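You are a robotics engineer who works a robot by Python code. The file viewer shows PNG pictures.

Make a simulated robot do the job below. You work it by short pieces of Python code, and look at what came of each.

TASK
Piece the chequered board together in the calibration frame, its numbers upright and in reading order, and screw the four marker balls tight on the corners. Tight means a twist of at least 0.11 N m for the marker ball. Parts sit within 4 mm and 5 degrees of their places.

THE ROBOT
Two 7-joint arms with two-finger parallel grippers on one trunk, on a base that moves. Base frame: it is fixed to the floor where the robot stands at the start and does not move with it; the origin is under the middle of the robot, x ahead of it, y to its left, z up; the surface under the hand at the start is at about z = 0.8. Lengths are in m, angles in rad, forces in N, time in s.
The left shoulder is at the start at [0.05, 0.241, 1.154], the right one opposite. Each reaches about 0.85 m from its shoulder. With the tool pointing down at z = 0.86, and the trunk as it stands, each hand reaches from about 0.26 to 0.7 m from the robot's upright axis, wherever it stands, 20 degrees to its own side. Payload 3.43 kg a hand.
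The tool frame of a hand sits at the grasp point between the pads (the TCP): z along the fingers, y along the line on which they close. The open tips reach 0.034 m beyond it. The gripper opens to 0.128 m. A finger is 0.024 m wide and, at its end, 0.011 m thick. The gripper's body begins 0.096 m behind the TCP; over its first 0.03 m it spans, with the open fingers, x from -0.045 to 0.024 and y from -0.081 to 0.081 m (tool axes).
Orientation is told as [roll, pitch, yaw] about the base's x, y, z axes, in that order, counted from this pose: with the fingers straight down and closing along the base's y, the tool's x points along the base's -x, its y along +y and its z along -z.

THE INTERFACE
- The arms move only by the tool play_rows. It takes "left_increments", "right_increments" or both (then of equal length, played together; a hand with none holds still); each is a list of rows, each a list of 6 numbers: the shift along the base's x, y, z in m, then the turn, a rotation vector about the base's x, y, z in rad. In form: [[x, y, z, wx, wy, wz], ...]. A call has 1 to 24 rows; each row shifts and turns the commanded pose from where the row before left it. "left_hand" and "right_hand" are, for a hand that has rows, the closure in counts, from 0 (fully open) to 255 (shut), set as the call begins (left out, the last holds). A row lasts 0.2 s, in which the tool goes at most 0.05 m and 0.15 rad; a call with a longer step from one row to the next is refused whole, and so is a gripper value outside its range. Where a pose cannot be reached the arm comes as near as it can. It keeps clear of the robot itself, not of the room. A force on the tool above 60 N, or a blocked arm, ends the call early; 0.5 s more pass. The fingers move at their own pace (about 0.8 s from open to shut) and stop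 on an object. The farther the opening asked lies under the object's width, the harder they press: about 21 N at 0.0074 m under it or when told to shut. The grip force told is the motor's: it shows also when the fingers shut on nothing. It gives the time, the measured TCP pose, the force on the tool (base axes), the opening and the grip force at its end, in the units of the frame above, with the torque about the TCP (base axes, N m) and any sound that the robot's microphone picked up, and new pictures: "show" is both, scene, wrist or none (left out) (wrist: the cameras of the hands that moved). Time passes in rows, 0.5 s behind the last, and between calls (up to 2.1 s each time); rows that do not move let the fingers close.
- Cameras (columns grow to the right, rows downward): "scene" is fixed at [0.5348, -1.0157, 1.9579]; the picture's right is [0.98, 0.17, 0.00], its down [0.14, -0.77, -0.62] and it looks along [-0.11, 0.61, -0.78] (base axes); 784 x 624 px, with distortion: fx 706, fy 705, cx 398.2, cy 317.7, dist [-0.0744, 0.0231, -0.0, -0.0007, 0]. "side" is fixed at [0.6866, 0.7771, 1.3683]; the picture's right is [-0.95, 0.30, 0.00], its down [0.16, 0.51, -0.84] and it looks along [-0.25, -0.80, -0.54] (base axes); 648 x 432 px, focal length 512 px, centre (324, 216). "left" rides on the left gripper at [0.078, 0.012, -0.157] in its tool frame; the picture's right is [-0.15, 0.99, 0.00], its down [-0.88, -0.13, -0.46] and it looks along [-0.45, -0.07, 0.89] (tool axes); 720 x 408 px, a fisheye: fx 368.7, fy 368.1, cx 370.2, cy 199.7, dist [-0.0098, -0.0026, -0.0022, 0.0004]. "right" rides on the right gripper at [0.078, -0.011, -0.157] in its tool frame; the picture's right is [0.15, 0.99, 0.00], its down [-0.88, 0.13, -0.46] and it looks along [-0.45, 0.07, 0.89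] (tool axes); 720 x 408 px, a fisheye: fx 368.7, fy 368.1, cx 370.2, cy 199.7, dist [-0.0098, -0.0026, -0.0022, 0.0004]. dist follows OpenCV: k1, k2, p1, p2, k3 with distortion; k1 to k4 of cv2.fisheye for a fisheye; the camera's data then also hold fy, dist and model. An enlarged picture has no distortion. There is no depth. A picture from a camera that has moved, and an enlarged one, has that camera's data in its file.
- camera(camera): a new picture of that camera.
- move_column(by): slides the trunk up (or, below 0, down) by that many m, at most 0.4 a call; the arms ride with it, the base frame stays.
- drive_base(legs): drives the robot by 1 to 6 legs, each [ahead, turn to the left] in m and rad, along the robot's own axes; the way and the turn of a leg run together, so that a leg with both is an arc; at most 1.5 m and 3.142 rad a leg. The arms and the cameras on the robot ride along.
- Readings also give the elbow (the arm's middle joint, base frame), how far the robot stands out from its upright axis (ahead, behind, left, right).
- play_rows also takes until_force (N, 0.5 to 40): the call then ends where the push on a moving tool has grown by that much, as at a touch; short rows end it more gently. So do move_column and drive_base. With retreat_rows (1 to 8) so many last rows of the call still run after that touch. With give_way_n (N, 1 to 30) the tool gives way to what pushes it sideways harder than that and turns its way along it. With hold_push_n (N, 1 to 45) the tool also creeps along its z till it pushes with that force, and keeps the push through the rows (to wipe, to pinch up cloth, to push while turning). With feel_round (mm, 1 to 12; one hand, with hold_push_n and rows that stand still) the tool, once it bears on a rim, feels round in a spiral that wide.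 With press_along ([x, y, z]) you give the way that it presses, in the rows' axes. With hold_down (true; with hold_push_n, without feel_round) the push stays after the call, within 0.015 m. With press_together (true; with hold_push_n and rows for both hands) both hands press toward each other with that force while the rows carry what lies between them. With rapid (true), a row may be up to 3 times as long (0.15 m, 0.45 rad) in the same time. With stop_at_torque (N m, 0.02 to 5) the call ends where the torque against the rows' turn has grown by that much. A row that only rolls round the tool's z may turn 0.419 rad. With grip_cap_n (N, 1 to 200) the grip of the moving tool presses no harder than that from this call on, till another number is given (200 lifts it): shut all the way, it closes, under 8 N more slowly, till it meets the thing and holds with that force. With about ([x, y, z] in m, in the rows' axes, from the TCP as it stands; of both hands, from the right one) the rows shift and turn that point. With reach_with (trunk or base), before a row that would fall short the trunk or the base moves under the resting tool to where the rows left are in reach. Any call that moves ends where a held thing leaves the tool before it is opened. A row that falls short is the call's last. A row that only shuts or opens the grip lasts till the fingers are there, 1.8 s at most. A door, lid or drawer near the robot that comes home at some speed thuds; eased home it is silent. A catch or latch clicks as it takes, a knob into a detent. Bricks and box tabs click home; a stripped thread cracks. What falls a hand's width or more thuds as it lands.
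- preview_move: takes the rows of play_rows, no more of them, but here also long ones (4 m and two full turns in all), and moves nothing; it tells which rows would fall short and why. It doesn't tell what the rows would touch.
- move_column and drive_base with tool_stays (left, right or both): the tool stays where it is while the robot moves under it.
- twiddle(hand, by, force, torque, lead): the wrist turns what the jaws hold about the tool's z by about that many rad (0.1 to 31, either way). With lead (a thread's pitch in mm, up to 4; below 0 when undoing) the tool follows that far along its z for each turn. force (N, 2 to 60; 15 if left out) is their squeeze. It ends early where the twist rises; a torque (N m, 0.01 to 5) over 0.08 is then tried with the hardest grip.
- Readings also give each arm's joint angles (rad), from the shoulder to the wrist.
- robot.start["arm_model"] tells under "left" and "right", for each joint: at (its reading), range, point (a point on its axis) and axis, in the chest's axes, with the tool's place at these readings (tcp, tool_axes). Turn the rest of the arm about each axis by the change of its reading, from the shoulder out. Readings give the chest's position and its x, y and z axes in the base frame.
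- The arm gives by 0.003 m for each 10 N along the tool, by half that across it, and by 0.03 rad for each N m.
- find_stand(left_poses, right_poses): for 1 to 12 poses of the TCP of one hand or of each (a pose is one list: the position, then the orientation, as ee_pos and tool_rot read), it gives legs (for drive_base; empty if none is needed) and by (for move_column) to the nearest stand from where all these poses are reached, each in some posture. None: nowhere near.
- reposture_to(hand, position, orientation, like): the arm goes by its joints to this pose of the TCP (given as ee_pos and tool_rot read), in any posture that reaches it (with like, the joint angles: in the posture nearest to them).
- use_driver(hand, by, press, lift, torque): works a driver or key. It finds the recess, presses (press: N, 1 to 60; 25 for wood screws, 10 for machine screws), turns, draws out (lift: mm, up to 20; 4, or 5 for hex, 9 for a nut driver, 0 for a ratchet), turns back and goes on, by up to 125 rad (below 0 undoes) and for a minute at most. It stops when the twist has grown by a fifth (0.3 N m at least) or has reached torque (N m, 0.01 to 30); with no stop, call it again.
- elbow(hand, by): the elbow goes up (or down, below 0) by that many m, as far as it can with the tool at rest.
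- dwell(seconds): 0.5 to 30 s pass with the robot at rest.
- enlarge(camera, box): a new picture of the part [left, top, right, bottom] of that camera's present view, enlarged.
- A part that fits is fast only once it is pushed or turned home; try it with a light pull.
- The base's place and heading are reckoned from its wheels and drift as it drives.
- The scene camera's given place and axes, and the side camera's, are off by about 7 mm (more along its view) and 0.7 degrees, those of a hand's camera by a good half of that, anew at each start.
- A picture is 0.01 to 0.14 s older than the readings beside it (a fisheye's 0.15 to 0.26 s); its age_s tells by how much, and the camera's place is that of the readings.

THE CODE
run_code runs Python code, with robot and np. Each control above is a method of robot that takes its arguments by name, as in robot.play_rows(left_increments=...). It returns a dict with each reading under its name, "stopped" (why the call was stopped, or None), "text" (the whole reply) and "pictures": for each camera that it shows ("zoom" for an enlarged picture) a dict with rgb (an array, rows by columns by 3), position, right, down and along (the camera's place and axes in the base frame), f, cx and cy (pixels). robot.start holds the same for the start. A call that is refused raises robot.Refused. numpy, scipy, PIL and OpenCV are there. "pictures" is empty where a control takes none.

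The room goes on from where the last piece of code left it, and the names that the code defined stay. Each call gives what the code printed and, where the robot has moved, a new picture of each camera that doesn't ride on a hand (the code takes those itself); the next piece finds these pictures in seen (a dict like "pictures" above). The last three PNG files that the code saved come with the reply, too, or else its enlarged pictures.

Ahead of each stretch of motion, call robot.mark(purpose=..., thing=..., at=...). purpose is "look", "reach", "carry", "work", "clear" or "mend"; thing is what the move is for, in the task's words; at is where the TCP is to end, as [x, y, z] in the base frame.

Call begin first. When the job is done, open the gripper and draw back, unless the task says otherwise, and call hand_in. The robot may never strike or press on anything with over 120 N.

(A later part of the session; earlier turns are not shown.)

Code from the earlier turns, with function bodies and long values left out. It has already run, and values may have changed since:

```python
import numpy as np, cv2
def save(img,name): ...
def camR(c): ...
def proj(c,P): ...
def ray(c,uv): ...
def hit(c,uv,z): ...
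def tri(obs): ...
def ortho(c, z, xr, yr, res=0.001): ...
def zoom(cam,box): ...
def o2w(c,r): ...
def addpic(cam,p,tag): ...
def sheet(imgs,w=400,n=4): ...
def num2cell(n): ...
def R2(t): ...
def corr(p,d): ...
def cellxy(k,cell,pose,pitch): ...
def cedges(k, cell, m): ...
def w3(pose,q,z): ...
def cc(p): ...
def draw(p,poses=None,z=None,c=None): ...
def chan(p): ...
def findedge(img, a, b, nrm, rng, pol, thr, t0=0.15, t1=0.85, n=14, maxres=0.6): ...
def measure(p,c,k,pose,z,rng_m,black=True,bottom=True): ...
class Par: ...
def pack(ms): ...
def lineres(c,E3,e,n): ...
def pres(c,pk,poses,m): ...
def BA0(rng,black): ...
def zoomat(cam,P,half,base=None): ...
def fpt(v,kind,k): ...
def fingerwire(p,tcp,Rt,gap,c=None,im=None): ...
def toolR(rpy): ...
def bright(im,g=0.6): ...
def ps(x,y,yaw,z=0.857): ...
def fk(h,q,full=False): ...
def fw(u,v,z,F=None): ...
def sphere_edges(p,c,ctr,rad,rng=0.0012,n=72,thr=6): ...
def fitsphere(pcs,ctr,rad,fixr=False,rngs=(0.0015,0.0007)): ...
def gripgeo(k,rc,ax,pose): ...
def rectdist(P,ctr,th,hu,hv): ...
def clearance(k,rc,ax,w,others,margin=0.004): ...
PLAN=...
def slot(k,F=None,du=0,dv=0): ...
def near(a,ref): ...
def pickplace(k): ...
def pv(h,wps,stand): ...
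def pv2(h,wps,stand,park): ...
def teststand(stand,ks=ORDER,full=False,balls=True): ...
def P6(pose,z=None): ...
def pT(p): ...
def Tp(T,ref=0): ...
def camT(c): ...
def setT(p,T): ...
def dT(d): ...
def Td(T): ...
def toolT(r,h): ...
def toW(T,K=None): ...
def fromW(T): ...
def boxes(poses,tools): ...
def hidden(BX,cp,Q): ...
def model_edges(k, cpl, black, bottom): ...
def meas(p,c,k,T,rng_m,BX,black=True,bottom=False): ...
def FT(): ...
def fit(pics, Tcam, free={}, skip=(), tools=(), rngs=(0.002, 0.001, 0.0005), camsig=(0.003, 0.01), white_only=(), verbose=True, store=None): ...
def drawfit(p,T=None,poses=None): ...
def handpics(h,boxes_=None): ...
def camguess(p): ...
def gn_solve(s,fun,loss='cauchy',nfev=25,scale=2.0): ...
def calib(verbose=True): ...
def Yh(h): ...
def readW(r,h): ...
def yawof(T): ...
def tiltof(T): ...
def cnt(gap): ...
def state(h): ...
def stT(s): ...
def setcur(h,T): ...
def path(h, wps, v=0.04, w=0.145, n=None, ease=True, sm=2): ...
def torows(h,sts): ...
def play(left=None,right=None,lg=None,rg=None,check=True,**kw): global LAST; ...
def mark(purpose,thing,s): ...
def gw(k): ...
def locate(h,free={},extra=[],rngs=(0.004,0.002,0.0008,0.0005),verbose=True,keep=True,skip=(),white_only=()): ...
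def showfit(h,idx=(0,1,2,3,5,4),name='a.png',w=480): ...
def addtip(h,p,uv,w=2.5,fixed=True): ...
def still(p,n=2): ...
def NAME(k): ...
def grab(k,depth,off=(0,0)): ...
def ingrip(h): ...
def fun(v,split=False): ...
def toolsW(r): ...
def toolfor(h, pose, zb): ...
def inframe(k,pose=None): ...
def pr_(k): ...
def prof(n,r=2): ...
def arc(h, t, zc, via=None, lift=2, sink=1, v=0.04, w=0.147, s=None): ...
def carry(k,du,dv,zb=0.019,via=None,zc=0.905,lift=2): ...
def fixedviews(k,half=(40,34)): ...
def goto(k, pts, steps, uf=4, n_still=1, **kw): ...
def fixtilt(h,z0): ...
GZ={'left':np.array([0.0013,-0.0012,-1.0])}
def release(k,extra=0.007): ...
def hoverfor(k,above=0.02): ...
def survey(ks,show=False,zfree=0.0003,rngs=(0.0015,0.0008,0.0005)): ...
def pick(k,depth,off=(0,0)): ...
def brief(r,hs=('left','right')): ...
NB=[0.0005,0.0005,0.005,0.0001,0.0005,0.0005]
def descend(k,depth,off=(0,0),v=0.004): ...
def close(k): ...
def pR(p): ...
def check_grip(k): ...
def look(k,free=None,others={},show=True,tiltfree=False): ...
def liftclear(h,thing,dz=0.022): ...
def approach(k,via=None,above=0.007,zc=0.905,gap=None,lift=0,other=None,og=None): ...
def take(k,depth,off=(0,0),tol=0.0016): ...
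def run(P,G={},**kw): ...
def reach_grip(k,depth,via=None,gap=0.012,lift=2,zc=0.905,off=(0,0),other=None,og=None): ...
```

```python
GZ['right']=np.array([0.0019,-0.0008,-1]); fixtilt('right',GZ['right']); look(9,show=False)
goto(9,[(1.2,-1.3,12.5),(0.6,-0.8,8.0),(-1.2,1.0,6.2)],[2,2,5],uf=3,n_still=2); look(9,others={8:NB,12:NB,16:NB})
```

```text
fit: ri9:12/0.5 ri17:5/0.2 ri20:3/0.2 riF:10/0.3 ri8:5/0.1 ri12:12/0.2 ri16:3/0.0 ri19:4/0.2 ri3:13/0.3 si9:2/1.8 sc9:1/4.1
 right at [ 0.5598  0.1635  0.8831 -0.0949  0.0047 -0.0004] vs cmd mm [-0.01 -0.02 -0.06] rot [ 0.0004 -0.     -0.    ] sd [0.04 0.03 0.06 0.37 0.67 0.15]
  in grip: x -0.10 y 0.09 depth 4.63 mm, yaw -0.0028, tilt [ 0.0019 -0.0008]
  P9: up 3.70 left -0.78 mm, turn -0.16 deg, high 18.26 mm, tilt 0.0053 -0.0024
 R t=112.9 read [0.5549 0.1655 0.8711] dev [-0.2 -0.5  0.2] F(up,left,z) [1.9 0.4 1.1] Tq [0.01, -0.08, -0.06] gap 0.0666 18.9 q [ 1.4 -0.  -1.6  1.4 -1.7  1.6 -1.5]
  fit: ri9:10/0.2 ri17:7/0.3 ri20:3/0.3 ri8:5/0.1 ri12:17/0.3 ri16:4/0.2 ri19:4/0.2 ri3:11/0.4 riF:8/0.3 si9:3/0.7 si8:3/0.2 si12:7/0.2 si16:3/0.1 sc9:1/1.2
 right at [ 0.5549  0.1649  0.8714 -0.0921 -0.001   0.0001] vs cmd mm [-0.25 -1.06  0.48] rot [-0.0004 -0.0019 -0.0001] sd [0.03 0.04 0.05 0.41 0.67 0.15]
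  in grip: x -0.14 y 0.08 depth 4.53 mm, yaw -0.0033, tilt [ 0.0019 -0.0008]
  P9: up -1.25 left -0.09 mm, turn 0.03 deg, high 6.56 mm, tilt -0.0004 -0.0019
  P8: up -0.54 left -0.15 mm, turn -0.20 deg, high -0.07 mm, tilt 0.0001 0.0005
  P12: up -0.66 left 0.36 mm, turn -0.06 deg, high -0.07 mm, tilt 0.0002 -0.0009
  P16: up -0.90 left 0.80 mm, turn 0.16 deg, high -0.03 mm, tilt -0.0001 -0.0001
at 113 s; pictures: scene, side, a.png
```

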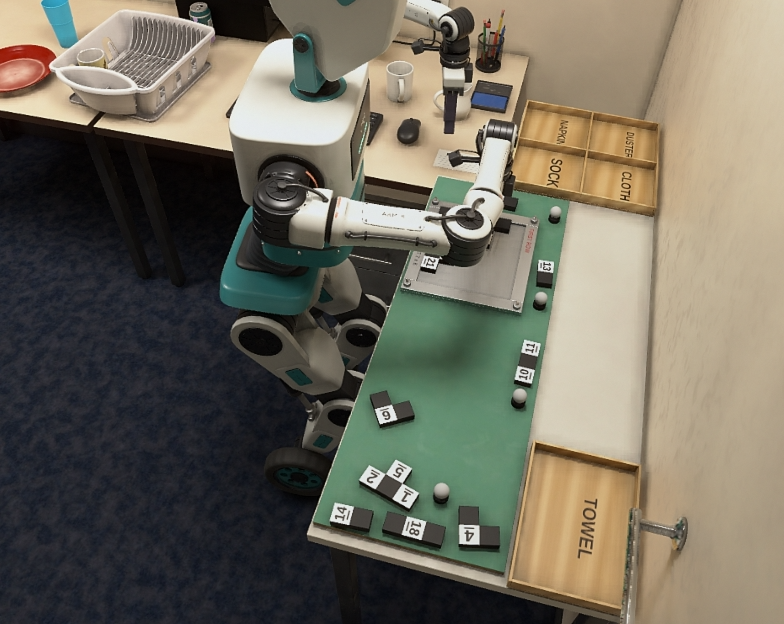

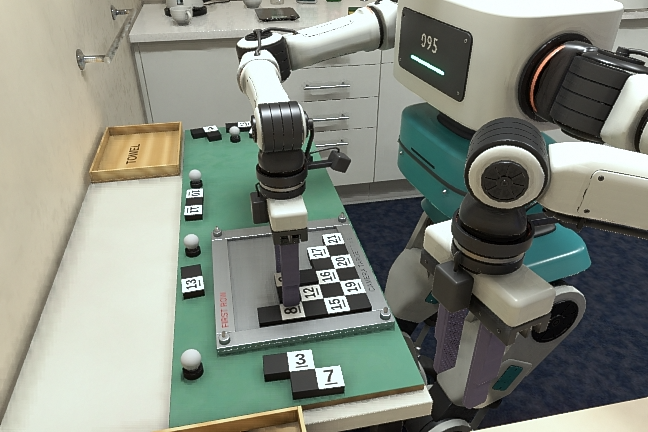

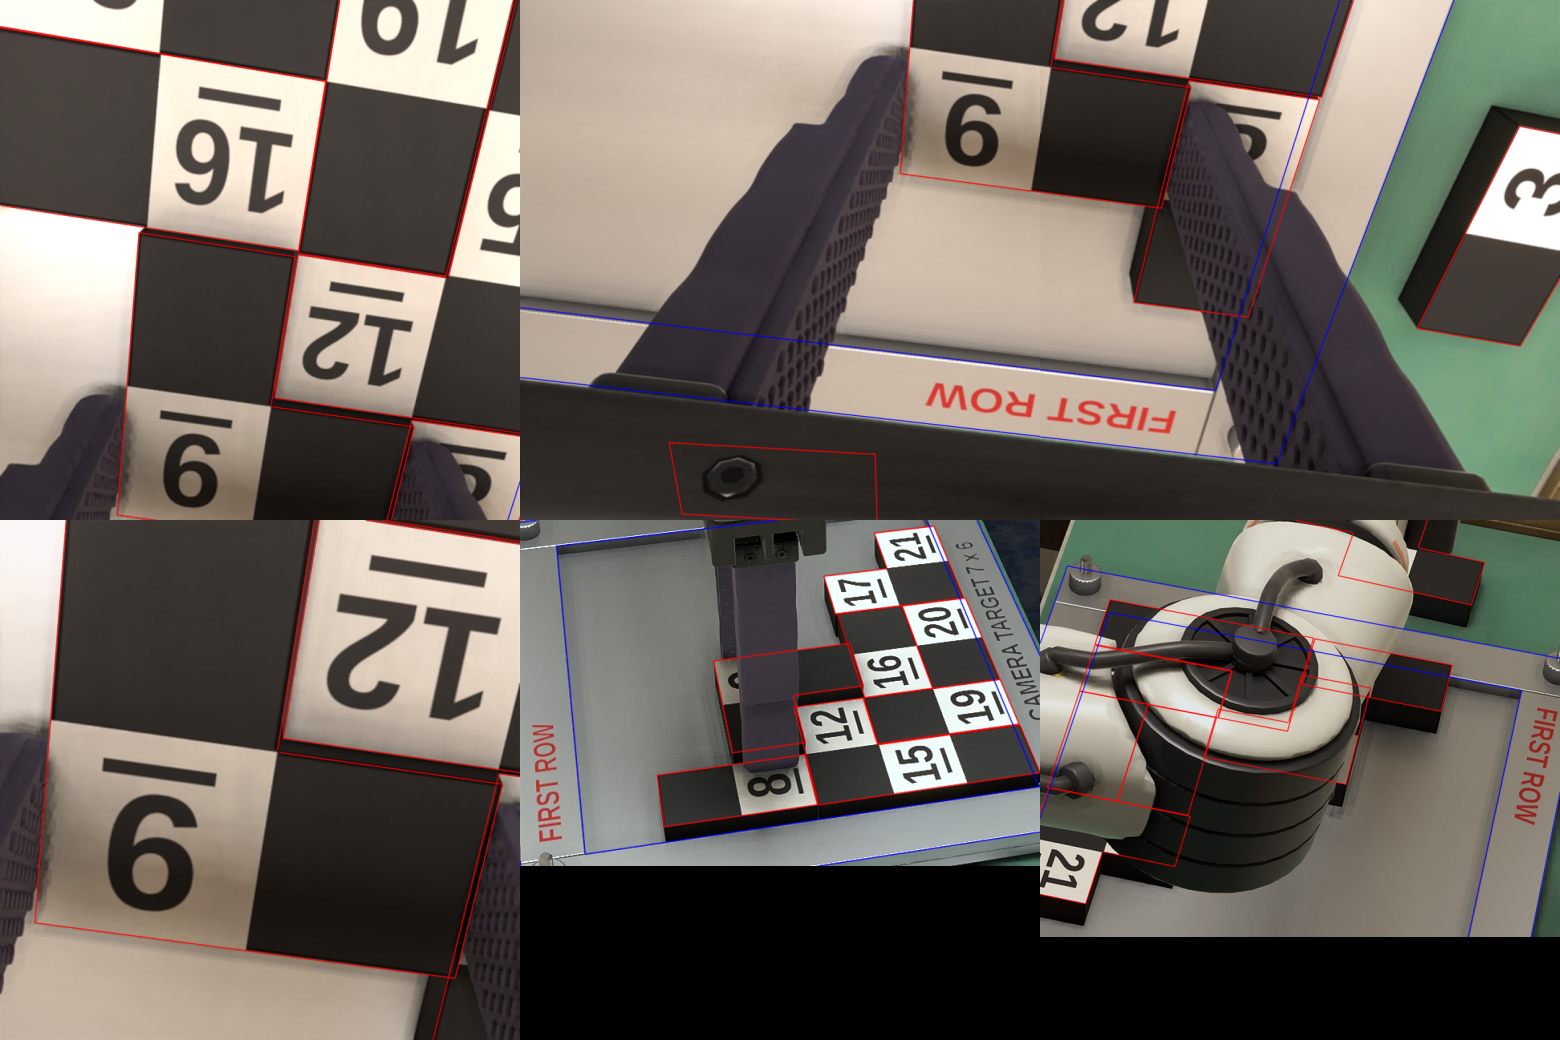

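```python
goto(9,[(-1.1,1.0,5.7)],[4],uf=3,n_still=2); look(9,others={8:NB,12:NB},show=False)
q=inframe(9)
if q[3]>4.7 and q[1]>0.2:
    release(9)
    PLAN[13]=('right',(3,3.5),'v',2,-1,-5)
    approach(13,lift=2,gap=0.010,zc=0.895)
    survey([9,8,12]); check_grip(13)
```

```text
R t=114.3 read [0.5546 0.1675 0.8709] dev [-0.6  1.5  0.4] F(up,left,z) [ 3.1 -0.1 -1. ] Tq [-0.03, -0.1, -0.07] gap 0.0666 19.5 q [ 1.4 -0.  -1.6  1.4 -1.7  1.6 -1.5]
  fit: ri9:13/0.2 ri17:7/0.2 ri20:3/0.3 ri8:5/0.1 ri12:19/0.3 ri16:4/0.2 ri19:4/0.3 ri3:11/0.3 riF:8/0.3 si9:3/0.7 si8:3/0.2 si12:7/0.2 sc9:1/1.4 sc8:1/0.7
 right at [ 0.5549  0.1661  0.8705 -0.0926 -0.0036 -0.0006] vs cmd mm [-0.26  0.12 -0.06] rot [-0.003  -0.0025 -0.    ] sd [0.03 0.03 0.05 0.38 0.67 0.15]
  in grip: x -0.14 y 0.08 depth 4.53 mm, yaw -0.0037, tilt [ 0.0019 -0.0008]
  P9: up -1.29 left 1.01 mm, turn 0.02 deg, high 5.63 mm, tilt -0.0030 -0.0025
  P8: up -0.53 left 0.40 mm, turn -0.07 deg, high -0.07 mm, tilt 0.0001 0.0006
  P12: up -0.68 left 0.43 mm, turn 0.01 deg, high -0.09 mm, tilt 0.0001 -0.0009
 R t=115.1 read [0.5538 0.1672 0.8707] dev [-1.1  1.1  0.3] F(up,left,z) [ 0.2  0.3 -0.5] Tq [0.0, 0.01, 0.0] gap 0.0748 0.0 q [ 1.4 -0.  -1.6  1.4 -1.7  1.6 -1.6]
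 R t=117.8 read [0.6979 0.0835 0.8676] dev [ 0.2  0.6 -0.7] F(up,left,z) [ 0.2 -0.1  0.9] Tq [-0.01, 0.01, 0.03] gap 0.0773 0.2 q [ 1.4  0.  -1.5  1.  -1.7  1.5 -2.1]
  fit: si9:15/0.2 si8:8/0.2 si12:18/0.1 sc12:2/0.1
  P9: up -0.66 left -0.04 mm, turn -0.61 deg, high 0.13 mm, tilt 0.0014 0.0004
  P8: up -0.52 left 0.48 mm, turn -0.05 deg, high -0.02 mm, tilt -0.0012 0.0008
  P12: up -0.63 left 0.46 mm, turn -0.01 deg, high -0.05 mm, tilt -0.0001 -0.0010
  fit: ri13:17/0.2 riF:19/0.2 ri8:1/0.4
 right at [ 0.6981  0.0834  0.8682 -0.0125  0.0031  0.0049] vs cmd mm [ 0.42  0.57 -0.13] rot [0.0031 0.0049 0.0029] sd [0.07 0.05 0.09 1.01 1.12 0.59]
  in grip: x 0.22 y -0.70 depth -6.87 mm, yaw 0.0029, tilt [0.0049 0.0031]
at 118 s; pictures: scene, side, a.png
```

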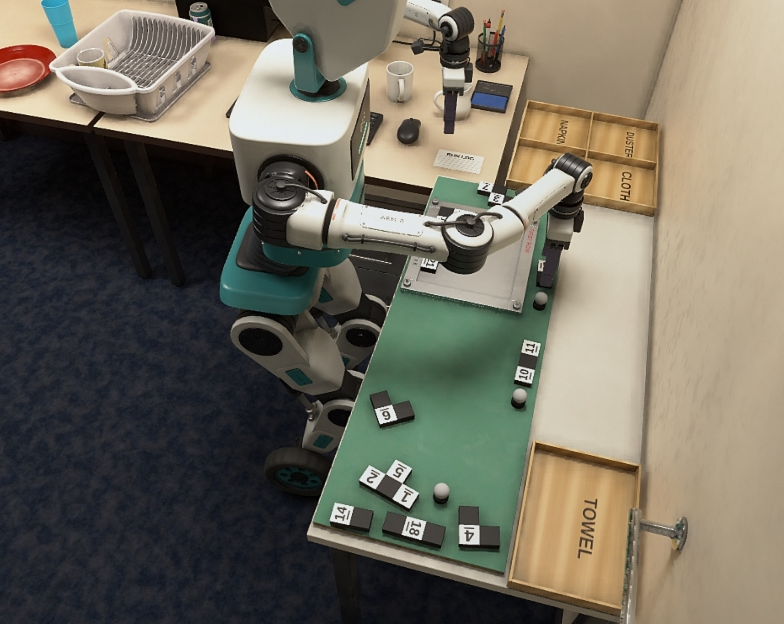

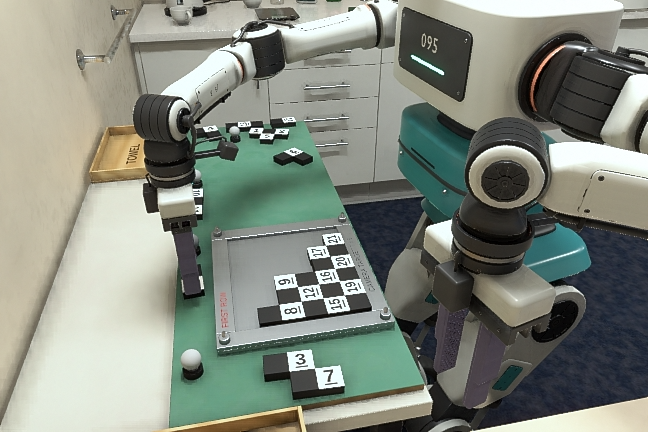

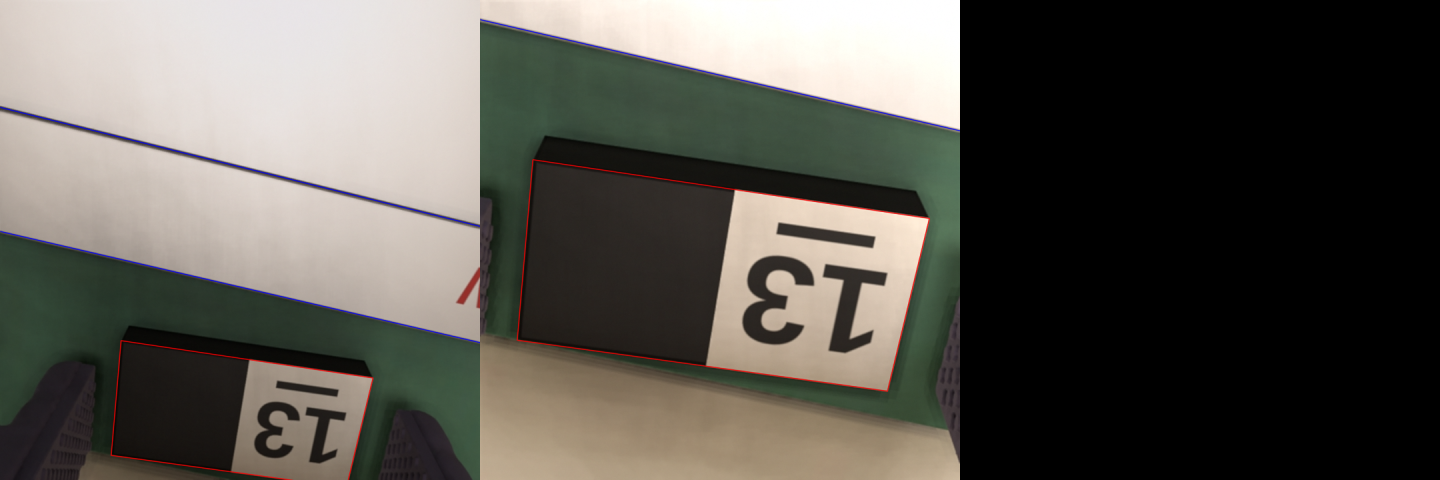

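```python
if take(13,0.0042,tol=0.0012):
    run({'right':still(carry(13,0.0018,-0.0015,zb=0.019,zc=0.898),2)}); look(13)
```

```text
R t=119.0 read [0.6963 0.0831 0.8568] dev [-1.4  0.2 -0.3] F(up,left,z) [-0.3 -0.   1. ] Tq [0.01, 0.01, 0.03] gap 0.0773 0.1 q [ 1.4  0.  -1.5  1.  -1.7  1.5 -2.1]
 right at [ 0.6967  0.0826  0.8576 -0.0136  0.003   0.0056] vs cmd mm [-0.94 -0.28  0.49] rot [0.0014 0.0031 0.0019] sd [0.06 0.05 0.1  1.19 1.19 0.83]
  in grip: x -1.11 y 0.20 depth 3.71 mm, yaw 0.0019, tilt [0.0056 0.0029]
 R t=120.0 read [0.6963 0.0832 0.8568] dev [-0.4  0.6 -0.8] F(up,left,z) [-0.  -0.6  0.3] Tq [0.0, 0.01, 0.0] gap 0.0666 18.4 q [ 1.4  0.  -1.5  1.  -1.7  1.5 -2.1]
  fit: riF:18/0.2 ri13:8/0.2 si13:2/0.3 sc13:1/0.1
 right at [ 0.6965  0.0826  0.8578 -0.0132  0.0034  0.0065] vs cmd mm [-0.21  0.06  0.16] rot [0.0005 0.0009 0.0003] sd [0.09 0.4  0.21 1.25 1.27 1.02]
  in grip: x -1.35 y 0.02 depth 3.56 mm, yaw 0.0022, tilt [0.0065 0.001 ]
 R t=122.7 read [0.5159 0.099  0.8851] dev [-0.7  0.7  0.3] F(up,left,z) [-0.   0.5  0.1] Tq [0.02, 0.0, -0.02] gap 0.0666 18.9 q [ 1.4  0.2 -1.5  1.8 -1.7  1.6 -1.4]
  fit: ri17:9/0.3 riF:22/0.2 ri13:7/0.1 ri16:10/0.2 ri20:7/0.3 ri12:13/0.3 ri19:4/0.3 ri9:3/2.0 ri8:4/0.3 si13:1/0.0
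 right at [ 0.5166  0.0987  0.8842 -0.0874 -0.0032  0.007 ] vs cmd mm [-0.09  0.4  -0.66] rot [-0.0047  0.0006 -0.0004] sd [0.04 0.03 0.06 0.5  0.64 0.19]
  in grip: x -1.42 y 0.03 depth 3.31 mm, yaw 0.0018, tilt [0.0065 0.001 ]
  P13: up 1.74 left -1.24 mm, turn 0.00 deg, high 18.08 mm, tilt -0.0047 0.0006
at 123 s; pictures: scene, side, a.png
```

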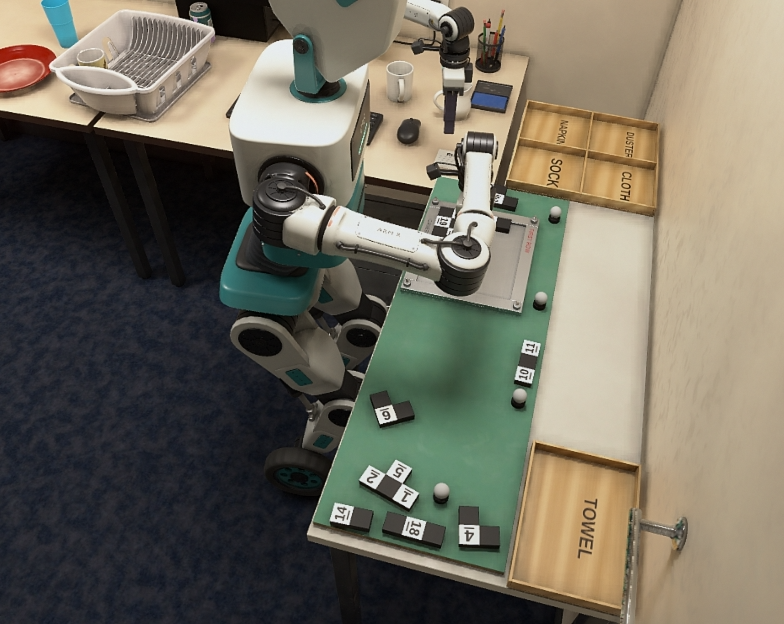

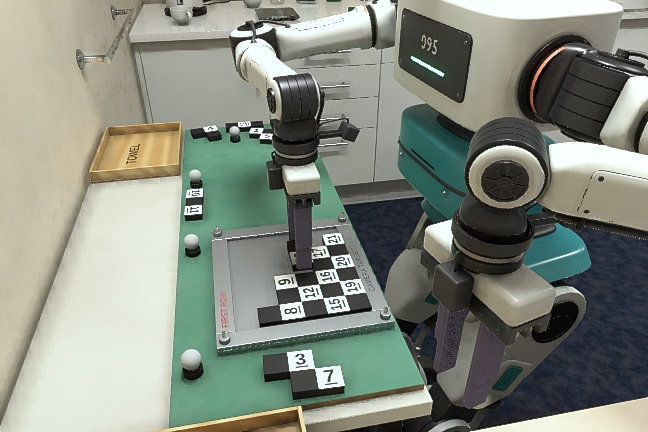

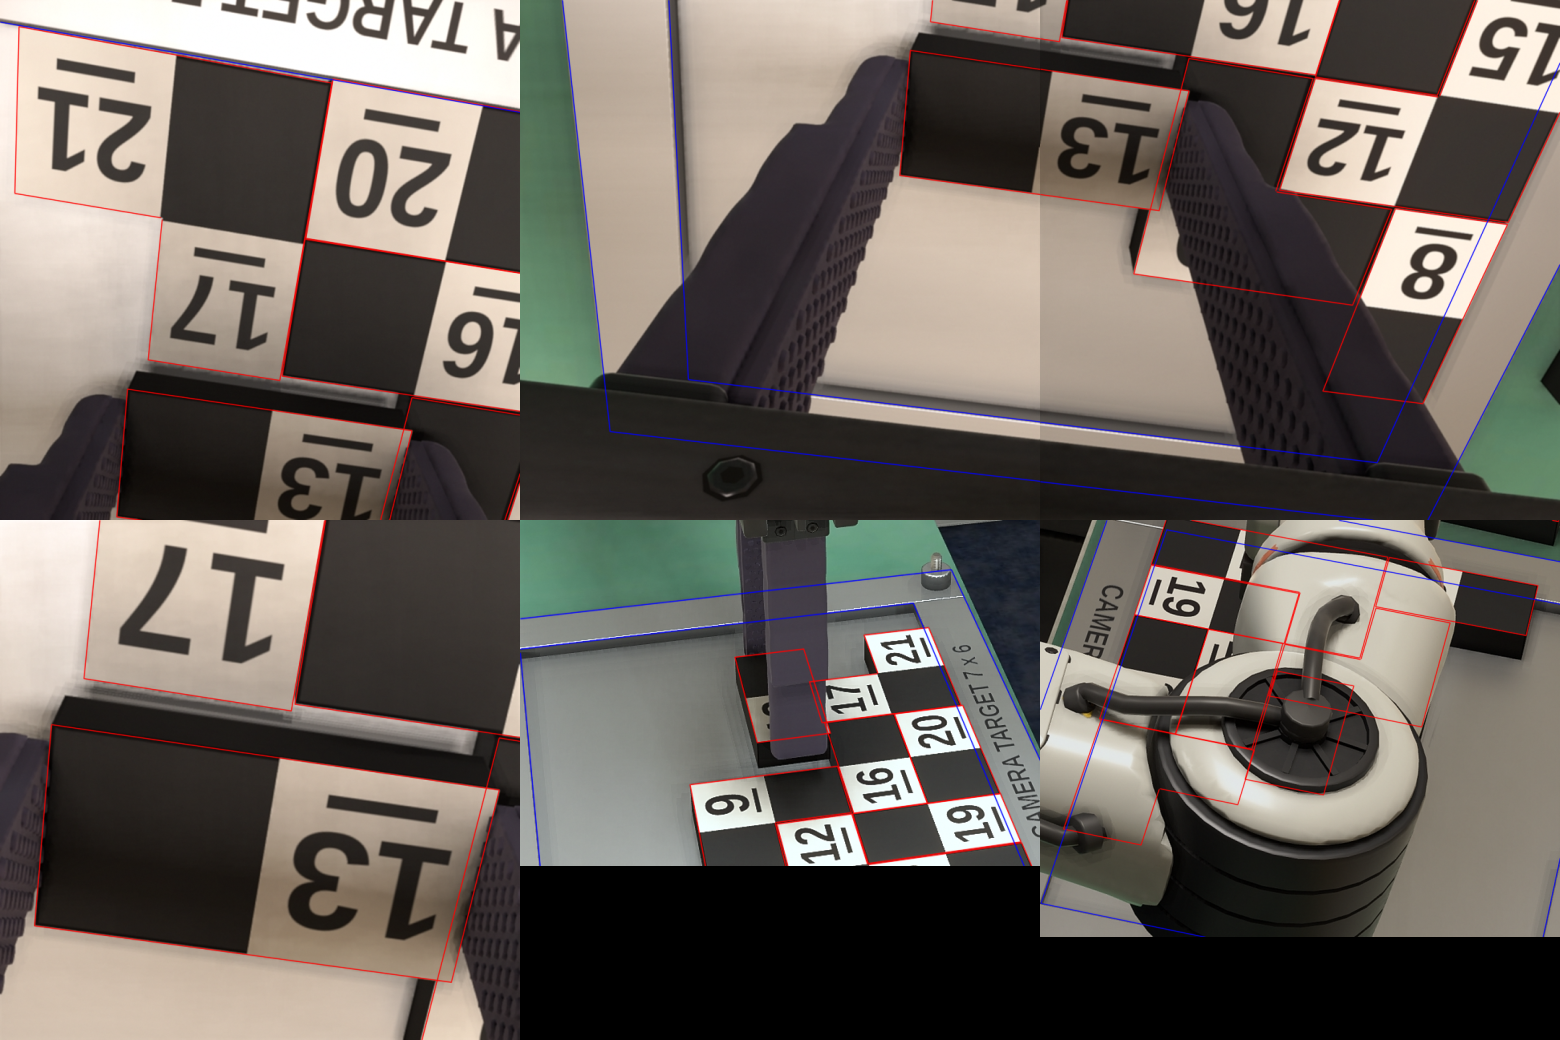

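```python
goto(13,[(1.7,-1.3,12.5),(1.0,-0.7,6.8),(-1.0,1.3,4.9)],[2,2,5],uf=3,n_still=2); look(13,others={9:NB,17:NB,16:NB})
```

```text
R t=125.1 read [0.5144 0.1023 0.871 ] dev [0.4 0.9 0.1] F(up,left,z) [0.3 0.3 0.5] Tq [0.0, 0.0, 0.0] gap 0.0666 18.8 q [ 1.4  0.2 -1.6  1.8 -1.7  1.6 -1.4]
  fit: ri17:10/0.2 riF:19/0.2 ri13:7/0.1 ri16:10/0.4 ri20:8/0.2 ri12:13/0.2 ri19:4/0.3 ri9:3/0.2 ri8:4/0.3 si9:4/0.3 si13:1/0.3 si16:4/0.1 si17:7/0.2 sc16:1/0.1
 right at [ 0.5145  0.1012  0.8718 -0.0877 -0.0028  0.0068] vs cmd mm [ 0.43 -0.15  0.86] rot [-0.0043  0.0004 -0.0002] sd [0.03 0.04 0.06 0.52 0.67 0.25]
  in grip: x -1.35 y 0.02 depth 3.48 mm, yaw 0.0019, tilt [0.0065 0.001 ]
  P13: up -0.63 left 1.05 mm, turn -0.02 deg, high 5.93 mm, tilt -0.0043 0.0004
  P9: up -0.77 left 0.33 mm, turn -0.79 deg, high 0.01 mm, tilt 0.0014 0.0005
  P17: up -0.04 left 1.29 mm, turn -0.04 deg, high -0.05 mm, tilt 0.0007 0.0003
  P16: up -0.91 left 0.82 mm, turn 0.14 deg, high -0.02 mm, tilt -0.0000 -0.0001
at 125 s; pictures: scene, side, a.png
```

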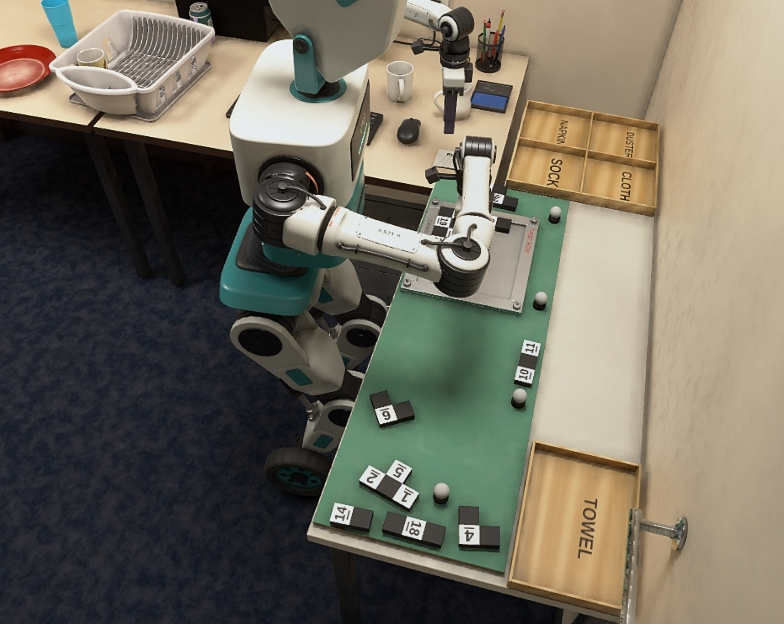

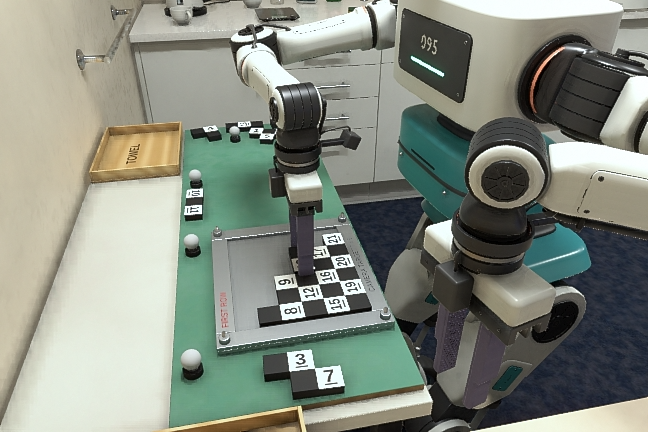

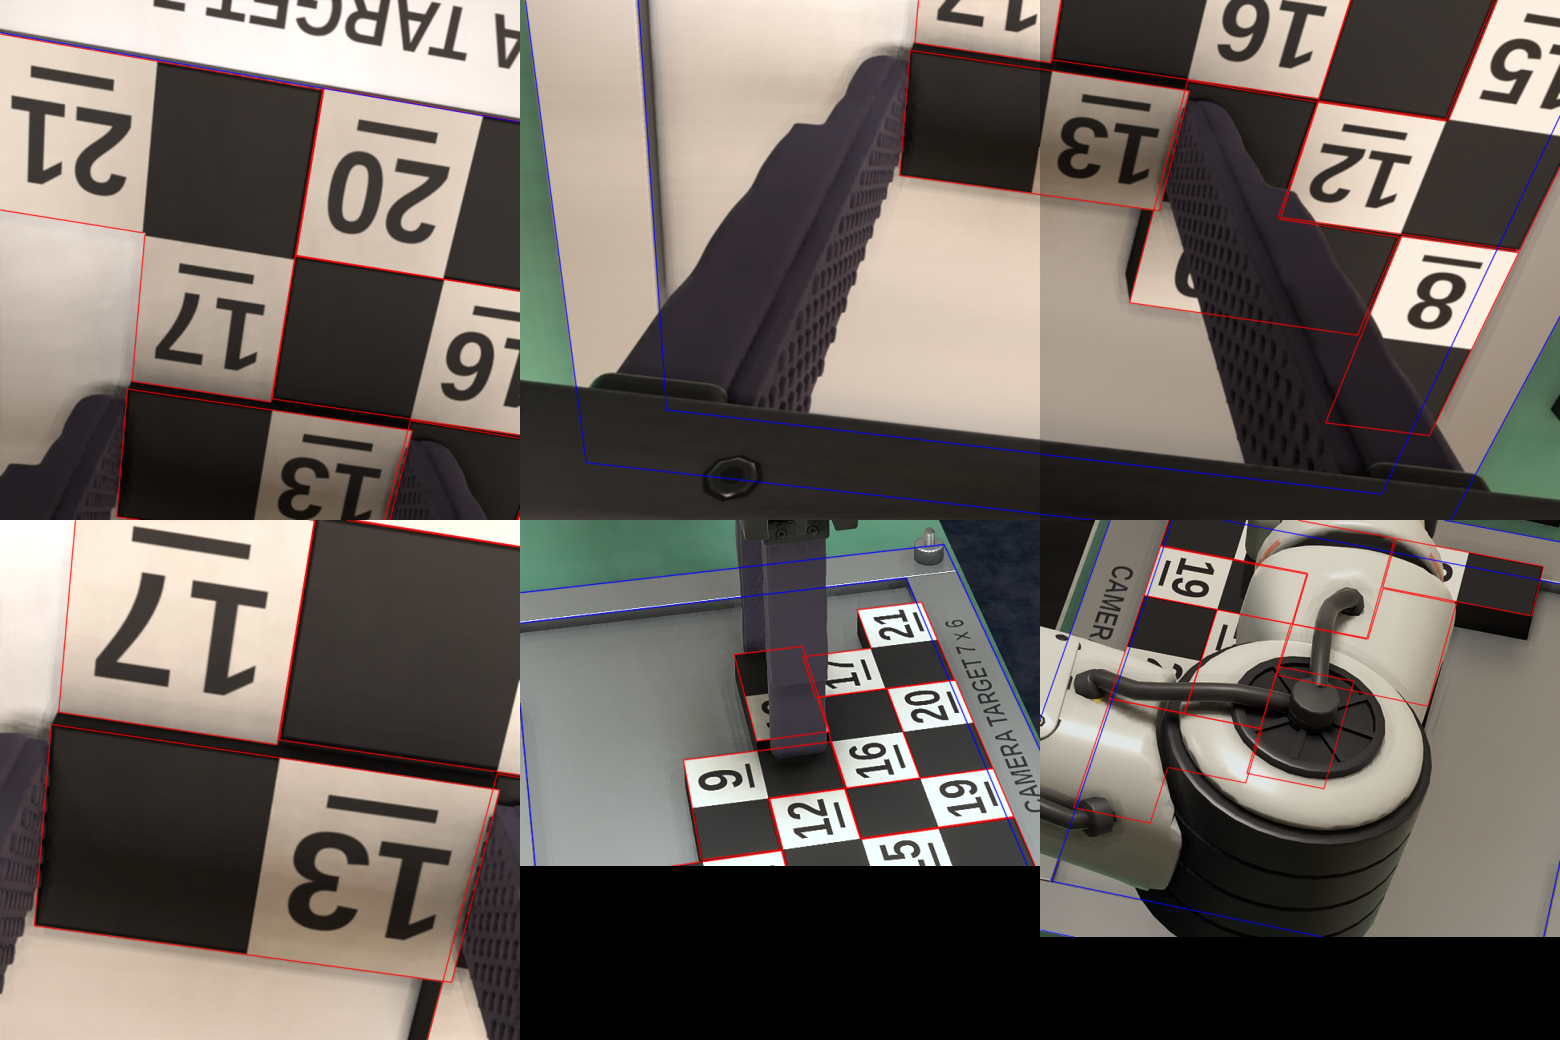

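```python
release(13)
def canreach(h,sts):
    rows=torows(h,sts); return robot.preview_move(**{h+'_increments':rows})['text']
PLAN[14]=('right',(3.5,5),'v',1,-2,-185)
a,b=pickplace(14)
print(canreach('right',[np.r_[0.52,0.1,0.9,-0.09,0,0],np.r_[0.52,-0.25,0.9,-0.06,0,0],np.r_[a[:2],0.9,a[2],0,0],np.r_[a[:2],0.856,a[2],0,0],np.r_[a[:2],0.9,a[2],0,0],np.r_[0.52,-0.25,0.9,-1.6,0,0],np.r_[b[:2],0.9,b[2],0,0],np.r_[b[:2],0.865,b[2],0,0]]))
```

```text
R t=126.1 read [0.5144 0.1022 0.8705] dev [-0.1  1.  -1.3] F(up,left,z) [0.6 1.  0.1] Tq [0.0, -0.02, -0.02] gap 0.0744 0.0 q [ 1.4  0.2 -1.6  1.8 -1.7  1.6 -1.4]
right hand would fall short: row 3, 4, 5, 6 (row 3: joint 7 at its end (1 is at the shoulder); short by 0.075 m and 0.0 rad; another posture of the arm reaches the last pose; with reach_with the robot looks for a place from which the rows are in reach)
at 126 s; pictures: scene, side
```

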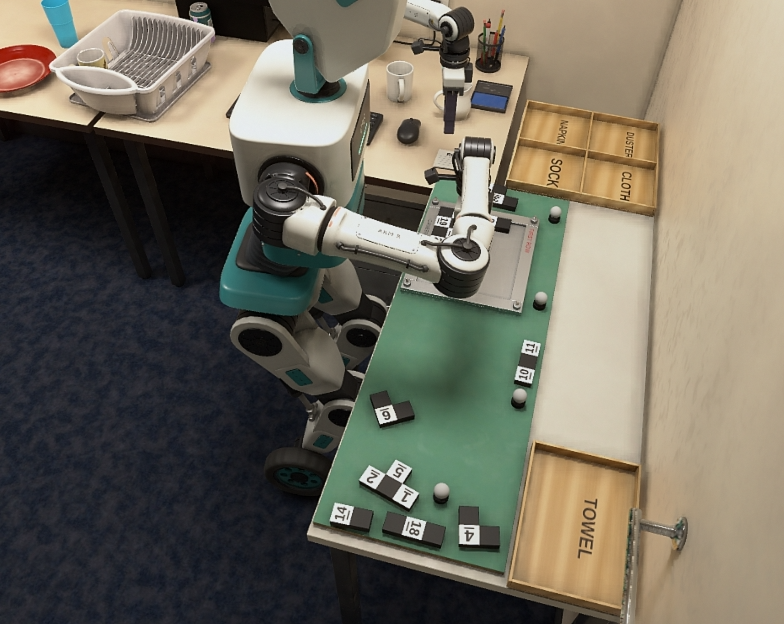

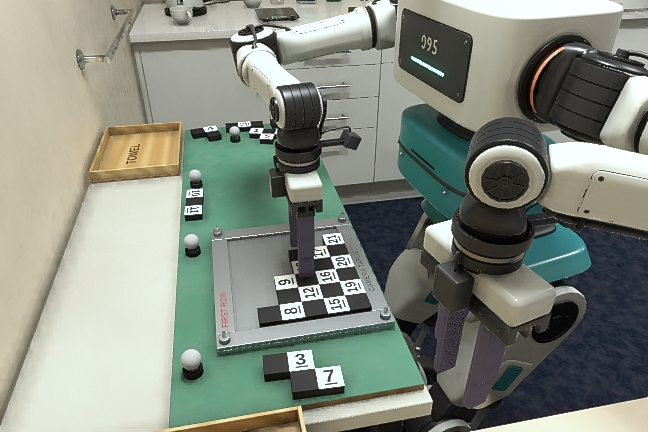

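```python
PLAN[14]=('right',(3.5,5),'v',1,-182,-5)
liftclear('right',NAME(13))
t=hoverfor(14,0.007); mark('reach',NAME(14),t)
p=still(arc('right',t,0.905,via=(0.52,-0.22),lift=0,sink=0,w=0.149),2); print(len(p)); print(np.array(p)[-6:,:4].round(3))
p=still(arc('right',t,0.905,via=(0.52,-0.22),lift=0,sink=1,w=0.149),2); print(len(p)); print(np.array(p)[-6:,:4].round(3))
run({'right':p},{'right':gw(14)+0.010})
survey([13,9,17]); check_grip(14)
```

```text
R t=127.0 read [0.5143 0.1021 0.8924] dev [-0.2  0.9 -1.5] F(up,left,z) [ 0.1 -0.5  0.1] Tq [-0.05, 0.01, 0.0] gap 0.0744 0.0 q [ 1.4  0.2 -1.5  1.8 -1.7  1.6 -1.4]
24
[[ 0.434 -0.473  0.904 -2.81 ]
 [ 0.419 -0.502  0.885 -2.957]
 [ 0.404 -0.53   0.873 -3.105]
 [ 0.396 -0.544  0.868 -3.178]
 [ 0.396 -0.544  0.868 -3.178]
 [ 0.396 -0.544  0.868 -3.178]]
25
[[ 0.419 -0.502  0.904 -2.957]
 [ 0.404 -0.53   0.885 -3.105]
 [ 0.396 -0.544  0.873 -3.178]
 [ 0.396 -0.544  0.868 -3.178]
 [ 0.396 -0.544  0.868 -3.178]
 [ 0.396 -0.544  0.868 -3.178]]
 R t=131.9 read [ 0.3964 -0.5441  0.8686] dev [ 0.2 -0.5  0.3] F(up,left,z) [-0.6 -0.2 -0.2] Tq [0.04, -0.01, -0.01] gap 0.0437 0.0 q [ 1.3  2.  -1.6  1.8 -1.5  1.3 -0.1]
  fit: si9:15/0.2 si13:16/0.1 si17:20/0.1 sc9:16/0.4 sc13:16/0.4 sc17:24/0.3
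  P13: up -0.36 left 0.55 mm, turn -0.13 deg, high -0.05 mm, tilt -0.0001 0.0003
  P9: up -0.70 left 0.55 mm, turn -0.79 deg, high -0.03 mm, tilt 0.0014 0.0000
  P17: up -0.09 left 1.25 mm, turn -0.05 deg, high -0.07 mm, tilt 0.0011 0.0006
  fit: ri1:17/0.2 ri14:15/0.3 ri18:4/0.5
 right at [ 0.3963 -0.5436  0.8693 -3.1837 -0.0053  0.0027] vs cmd mm [0.11 0.05 0.96] rot [-0.0053  0.0027 -0.0055] sd [0.05 0.04 0.06 0.83 0.9  0.26]
  in grip: x -0.00 y -0.17 depth -7.96 mm, yaw -0.0055, tilt [-0.0025  0.0054]
at 132 s; pictures: scene, side, a.png
```

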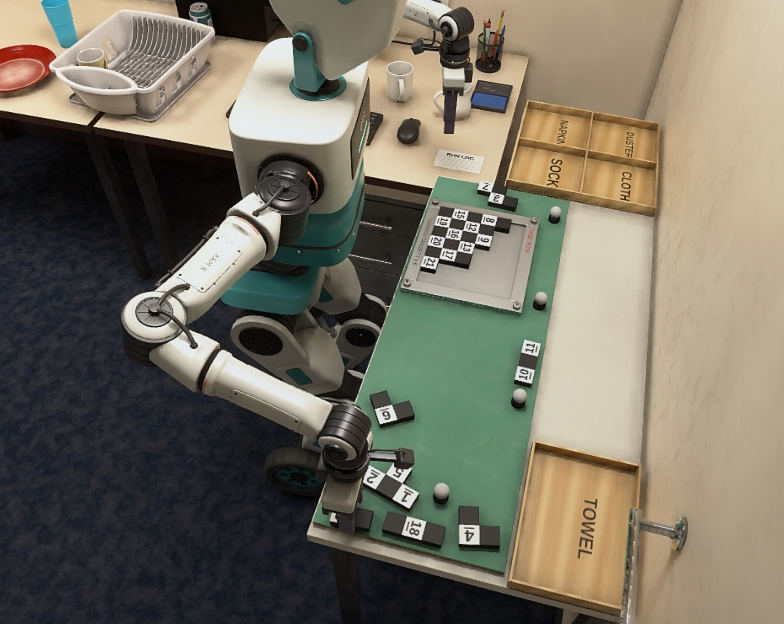

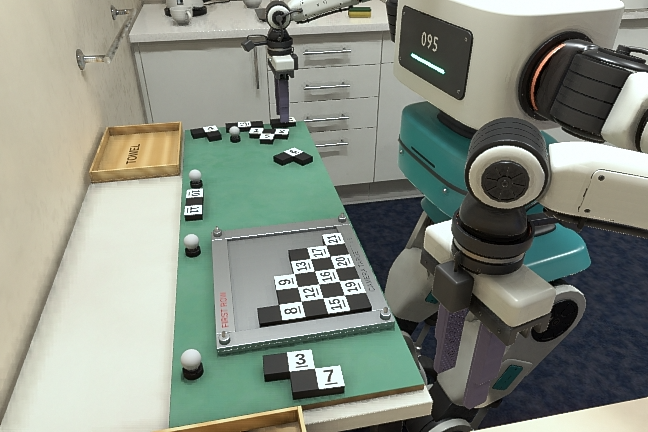

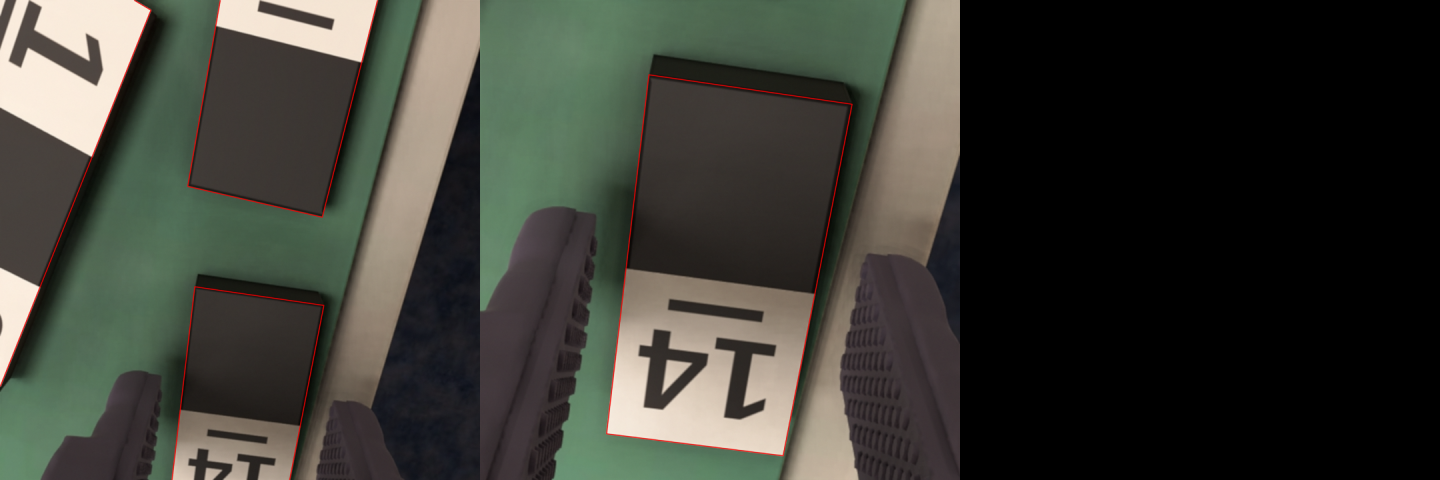

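```python
if take(14,0.0040,tol=0.0012):
    run({'right':still(carry(14,0.0014,-0.0010,zb=0.019,via=(0.50,-0.25)),2)}); look(14)
```

```text
R t=133.1 read [ 0.3983 -0.544   0.8564] dev [ 2.1 -0.4 -0.9] F(up,left,z) [ 0.5 -1.1  0.3] Tq [-0.02, -0.02, -0.02] gap 0.0437 0.2 q [ 1.3  2.  -1.6  1.8 -1.5  1.3 -0.1]
 right at [ 0.3969 -0.543   0.8563 -3.1716  0.0003  0.0042] vs cmd mm [ 0.66  0.67 -1.03] rot [0.0029 0.0029 0.0066] sd [0.04 0.03 0.06 0.8  0.9  0.26]
  in grip: x -0.52 y 0.69 depth 5.03 mm, yaw 0.0066, tilt [-0.0042 -0.0001]
 R t=134.1 read [ 0.3983 -0.544   0.8564] dev [ 1.4 -1.   0.1] F(up,left,z) [-0.6 -0.3  1. ] Tq [0.0, 0.02, -0.01] gap 0.0325 18.4 q [ 1.3  2.  -1.6  1.8 -1.5  1.3 -0.1]
  fit: ri1:17/0.2 ri14:9/0.3 ri18:4/0.3 si14:3/0.4 sc14:1/0.8
 right at [ 0.3969 -0.5429  0.8563 -3.172   0.0007  0.0051] vs cmd mm [-0.04  0.01  0.05] rot [ 0.0004  0.0008 -0.0004] sd [0.04 0.04 0.1  0.99 0.9  0.35]
  in grip: x -0.70 y 0.01 depth 4.97 mm, yaw -0.0047, tilt [-0.0051 -0.0002]
 R t=135.4 read [ 0.417  -0.5047  0.9043] dev [ 0.  -0.7 -0.7] F(up,left,z) [-0.2  0.1 -0.1] Tq [0.04, -0.02, 0.0] gap 0.0325 18.9 q [ 1.3  2.  -1.5  1.9 -1.5  1.4 -0.2]
 R t=140.2 read [0.4945 0.0502 0.8836] dev [-0.5  0.8  0.2] F(up,left,z) [ 0.8  0.1 -0.2] Tq [-0.01, -0.01, 0.01] gap 0.0325 18.6 q [ 1.4  0.3 -1.5  2.  -1.7  1.6 -1.4]
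  fit: riF:16/0.2 ri13:9/0.2 ri14:10/0.2 ri17:14/0.2 ri20:6/0.3 ri12:8/0.2 ri16:8/0.3 ri19:4/0.5 ri9:4/0.3 ri8:2/0.7 si14:4/0.6
 right at [ 0.4941  0.0491  0.8834 -0.0967  0.0051 -0.0049] vs cmd mm [-0.97 -0.21  0.04] rot [ 0.0058  0.0002 -0.0028] sd [0.04 0.03 0.09 0.51 0.53 0.21]
  in grip: x -0.60 y 0.02 depth 5.12 mm, yaw -0.0044, tilt [-0.0051 -0.0002]
  P14: up 0.33 left -1.12 mm, turn -0.18 deg, high 19.18 mm, tilt 0.0058 0.0002
at 140 s; pictures: scene, side, a.png
```

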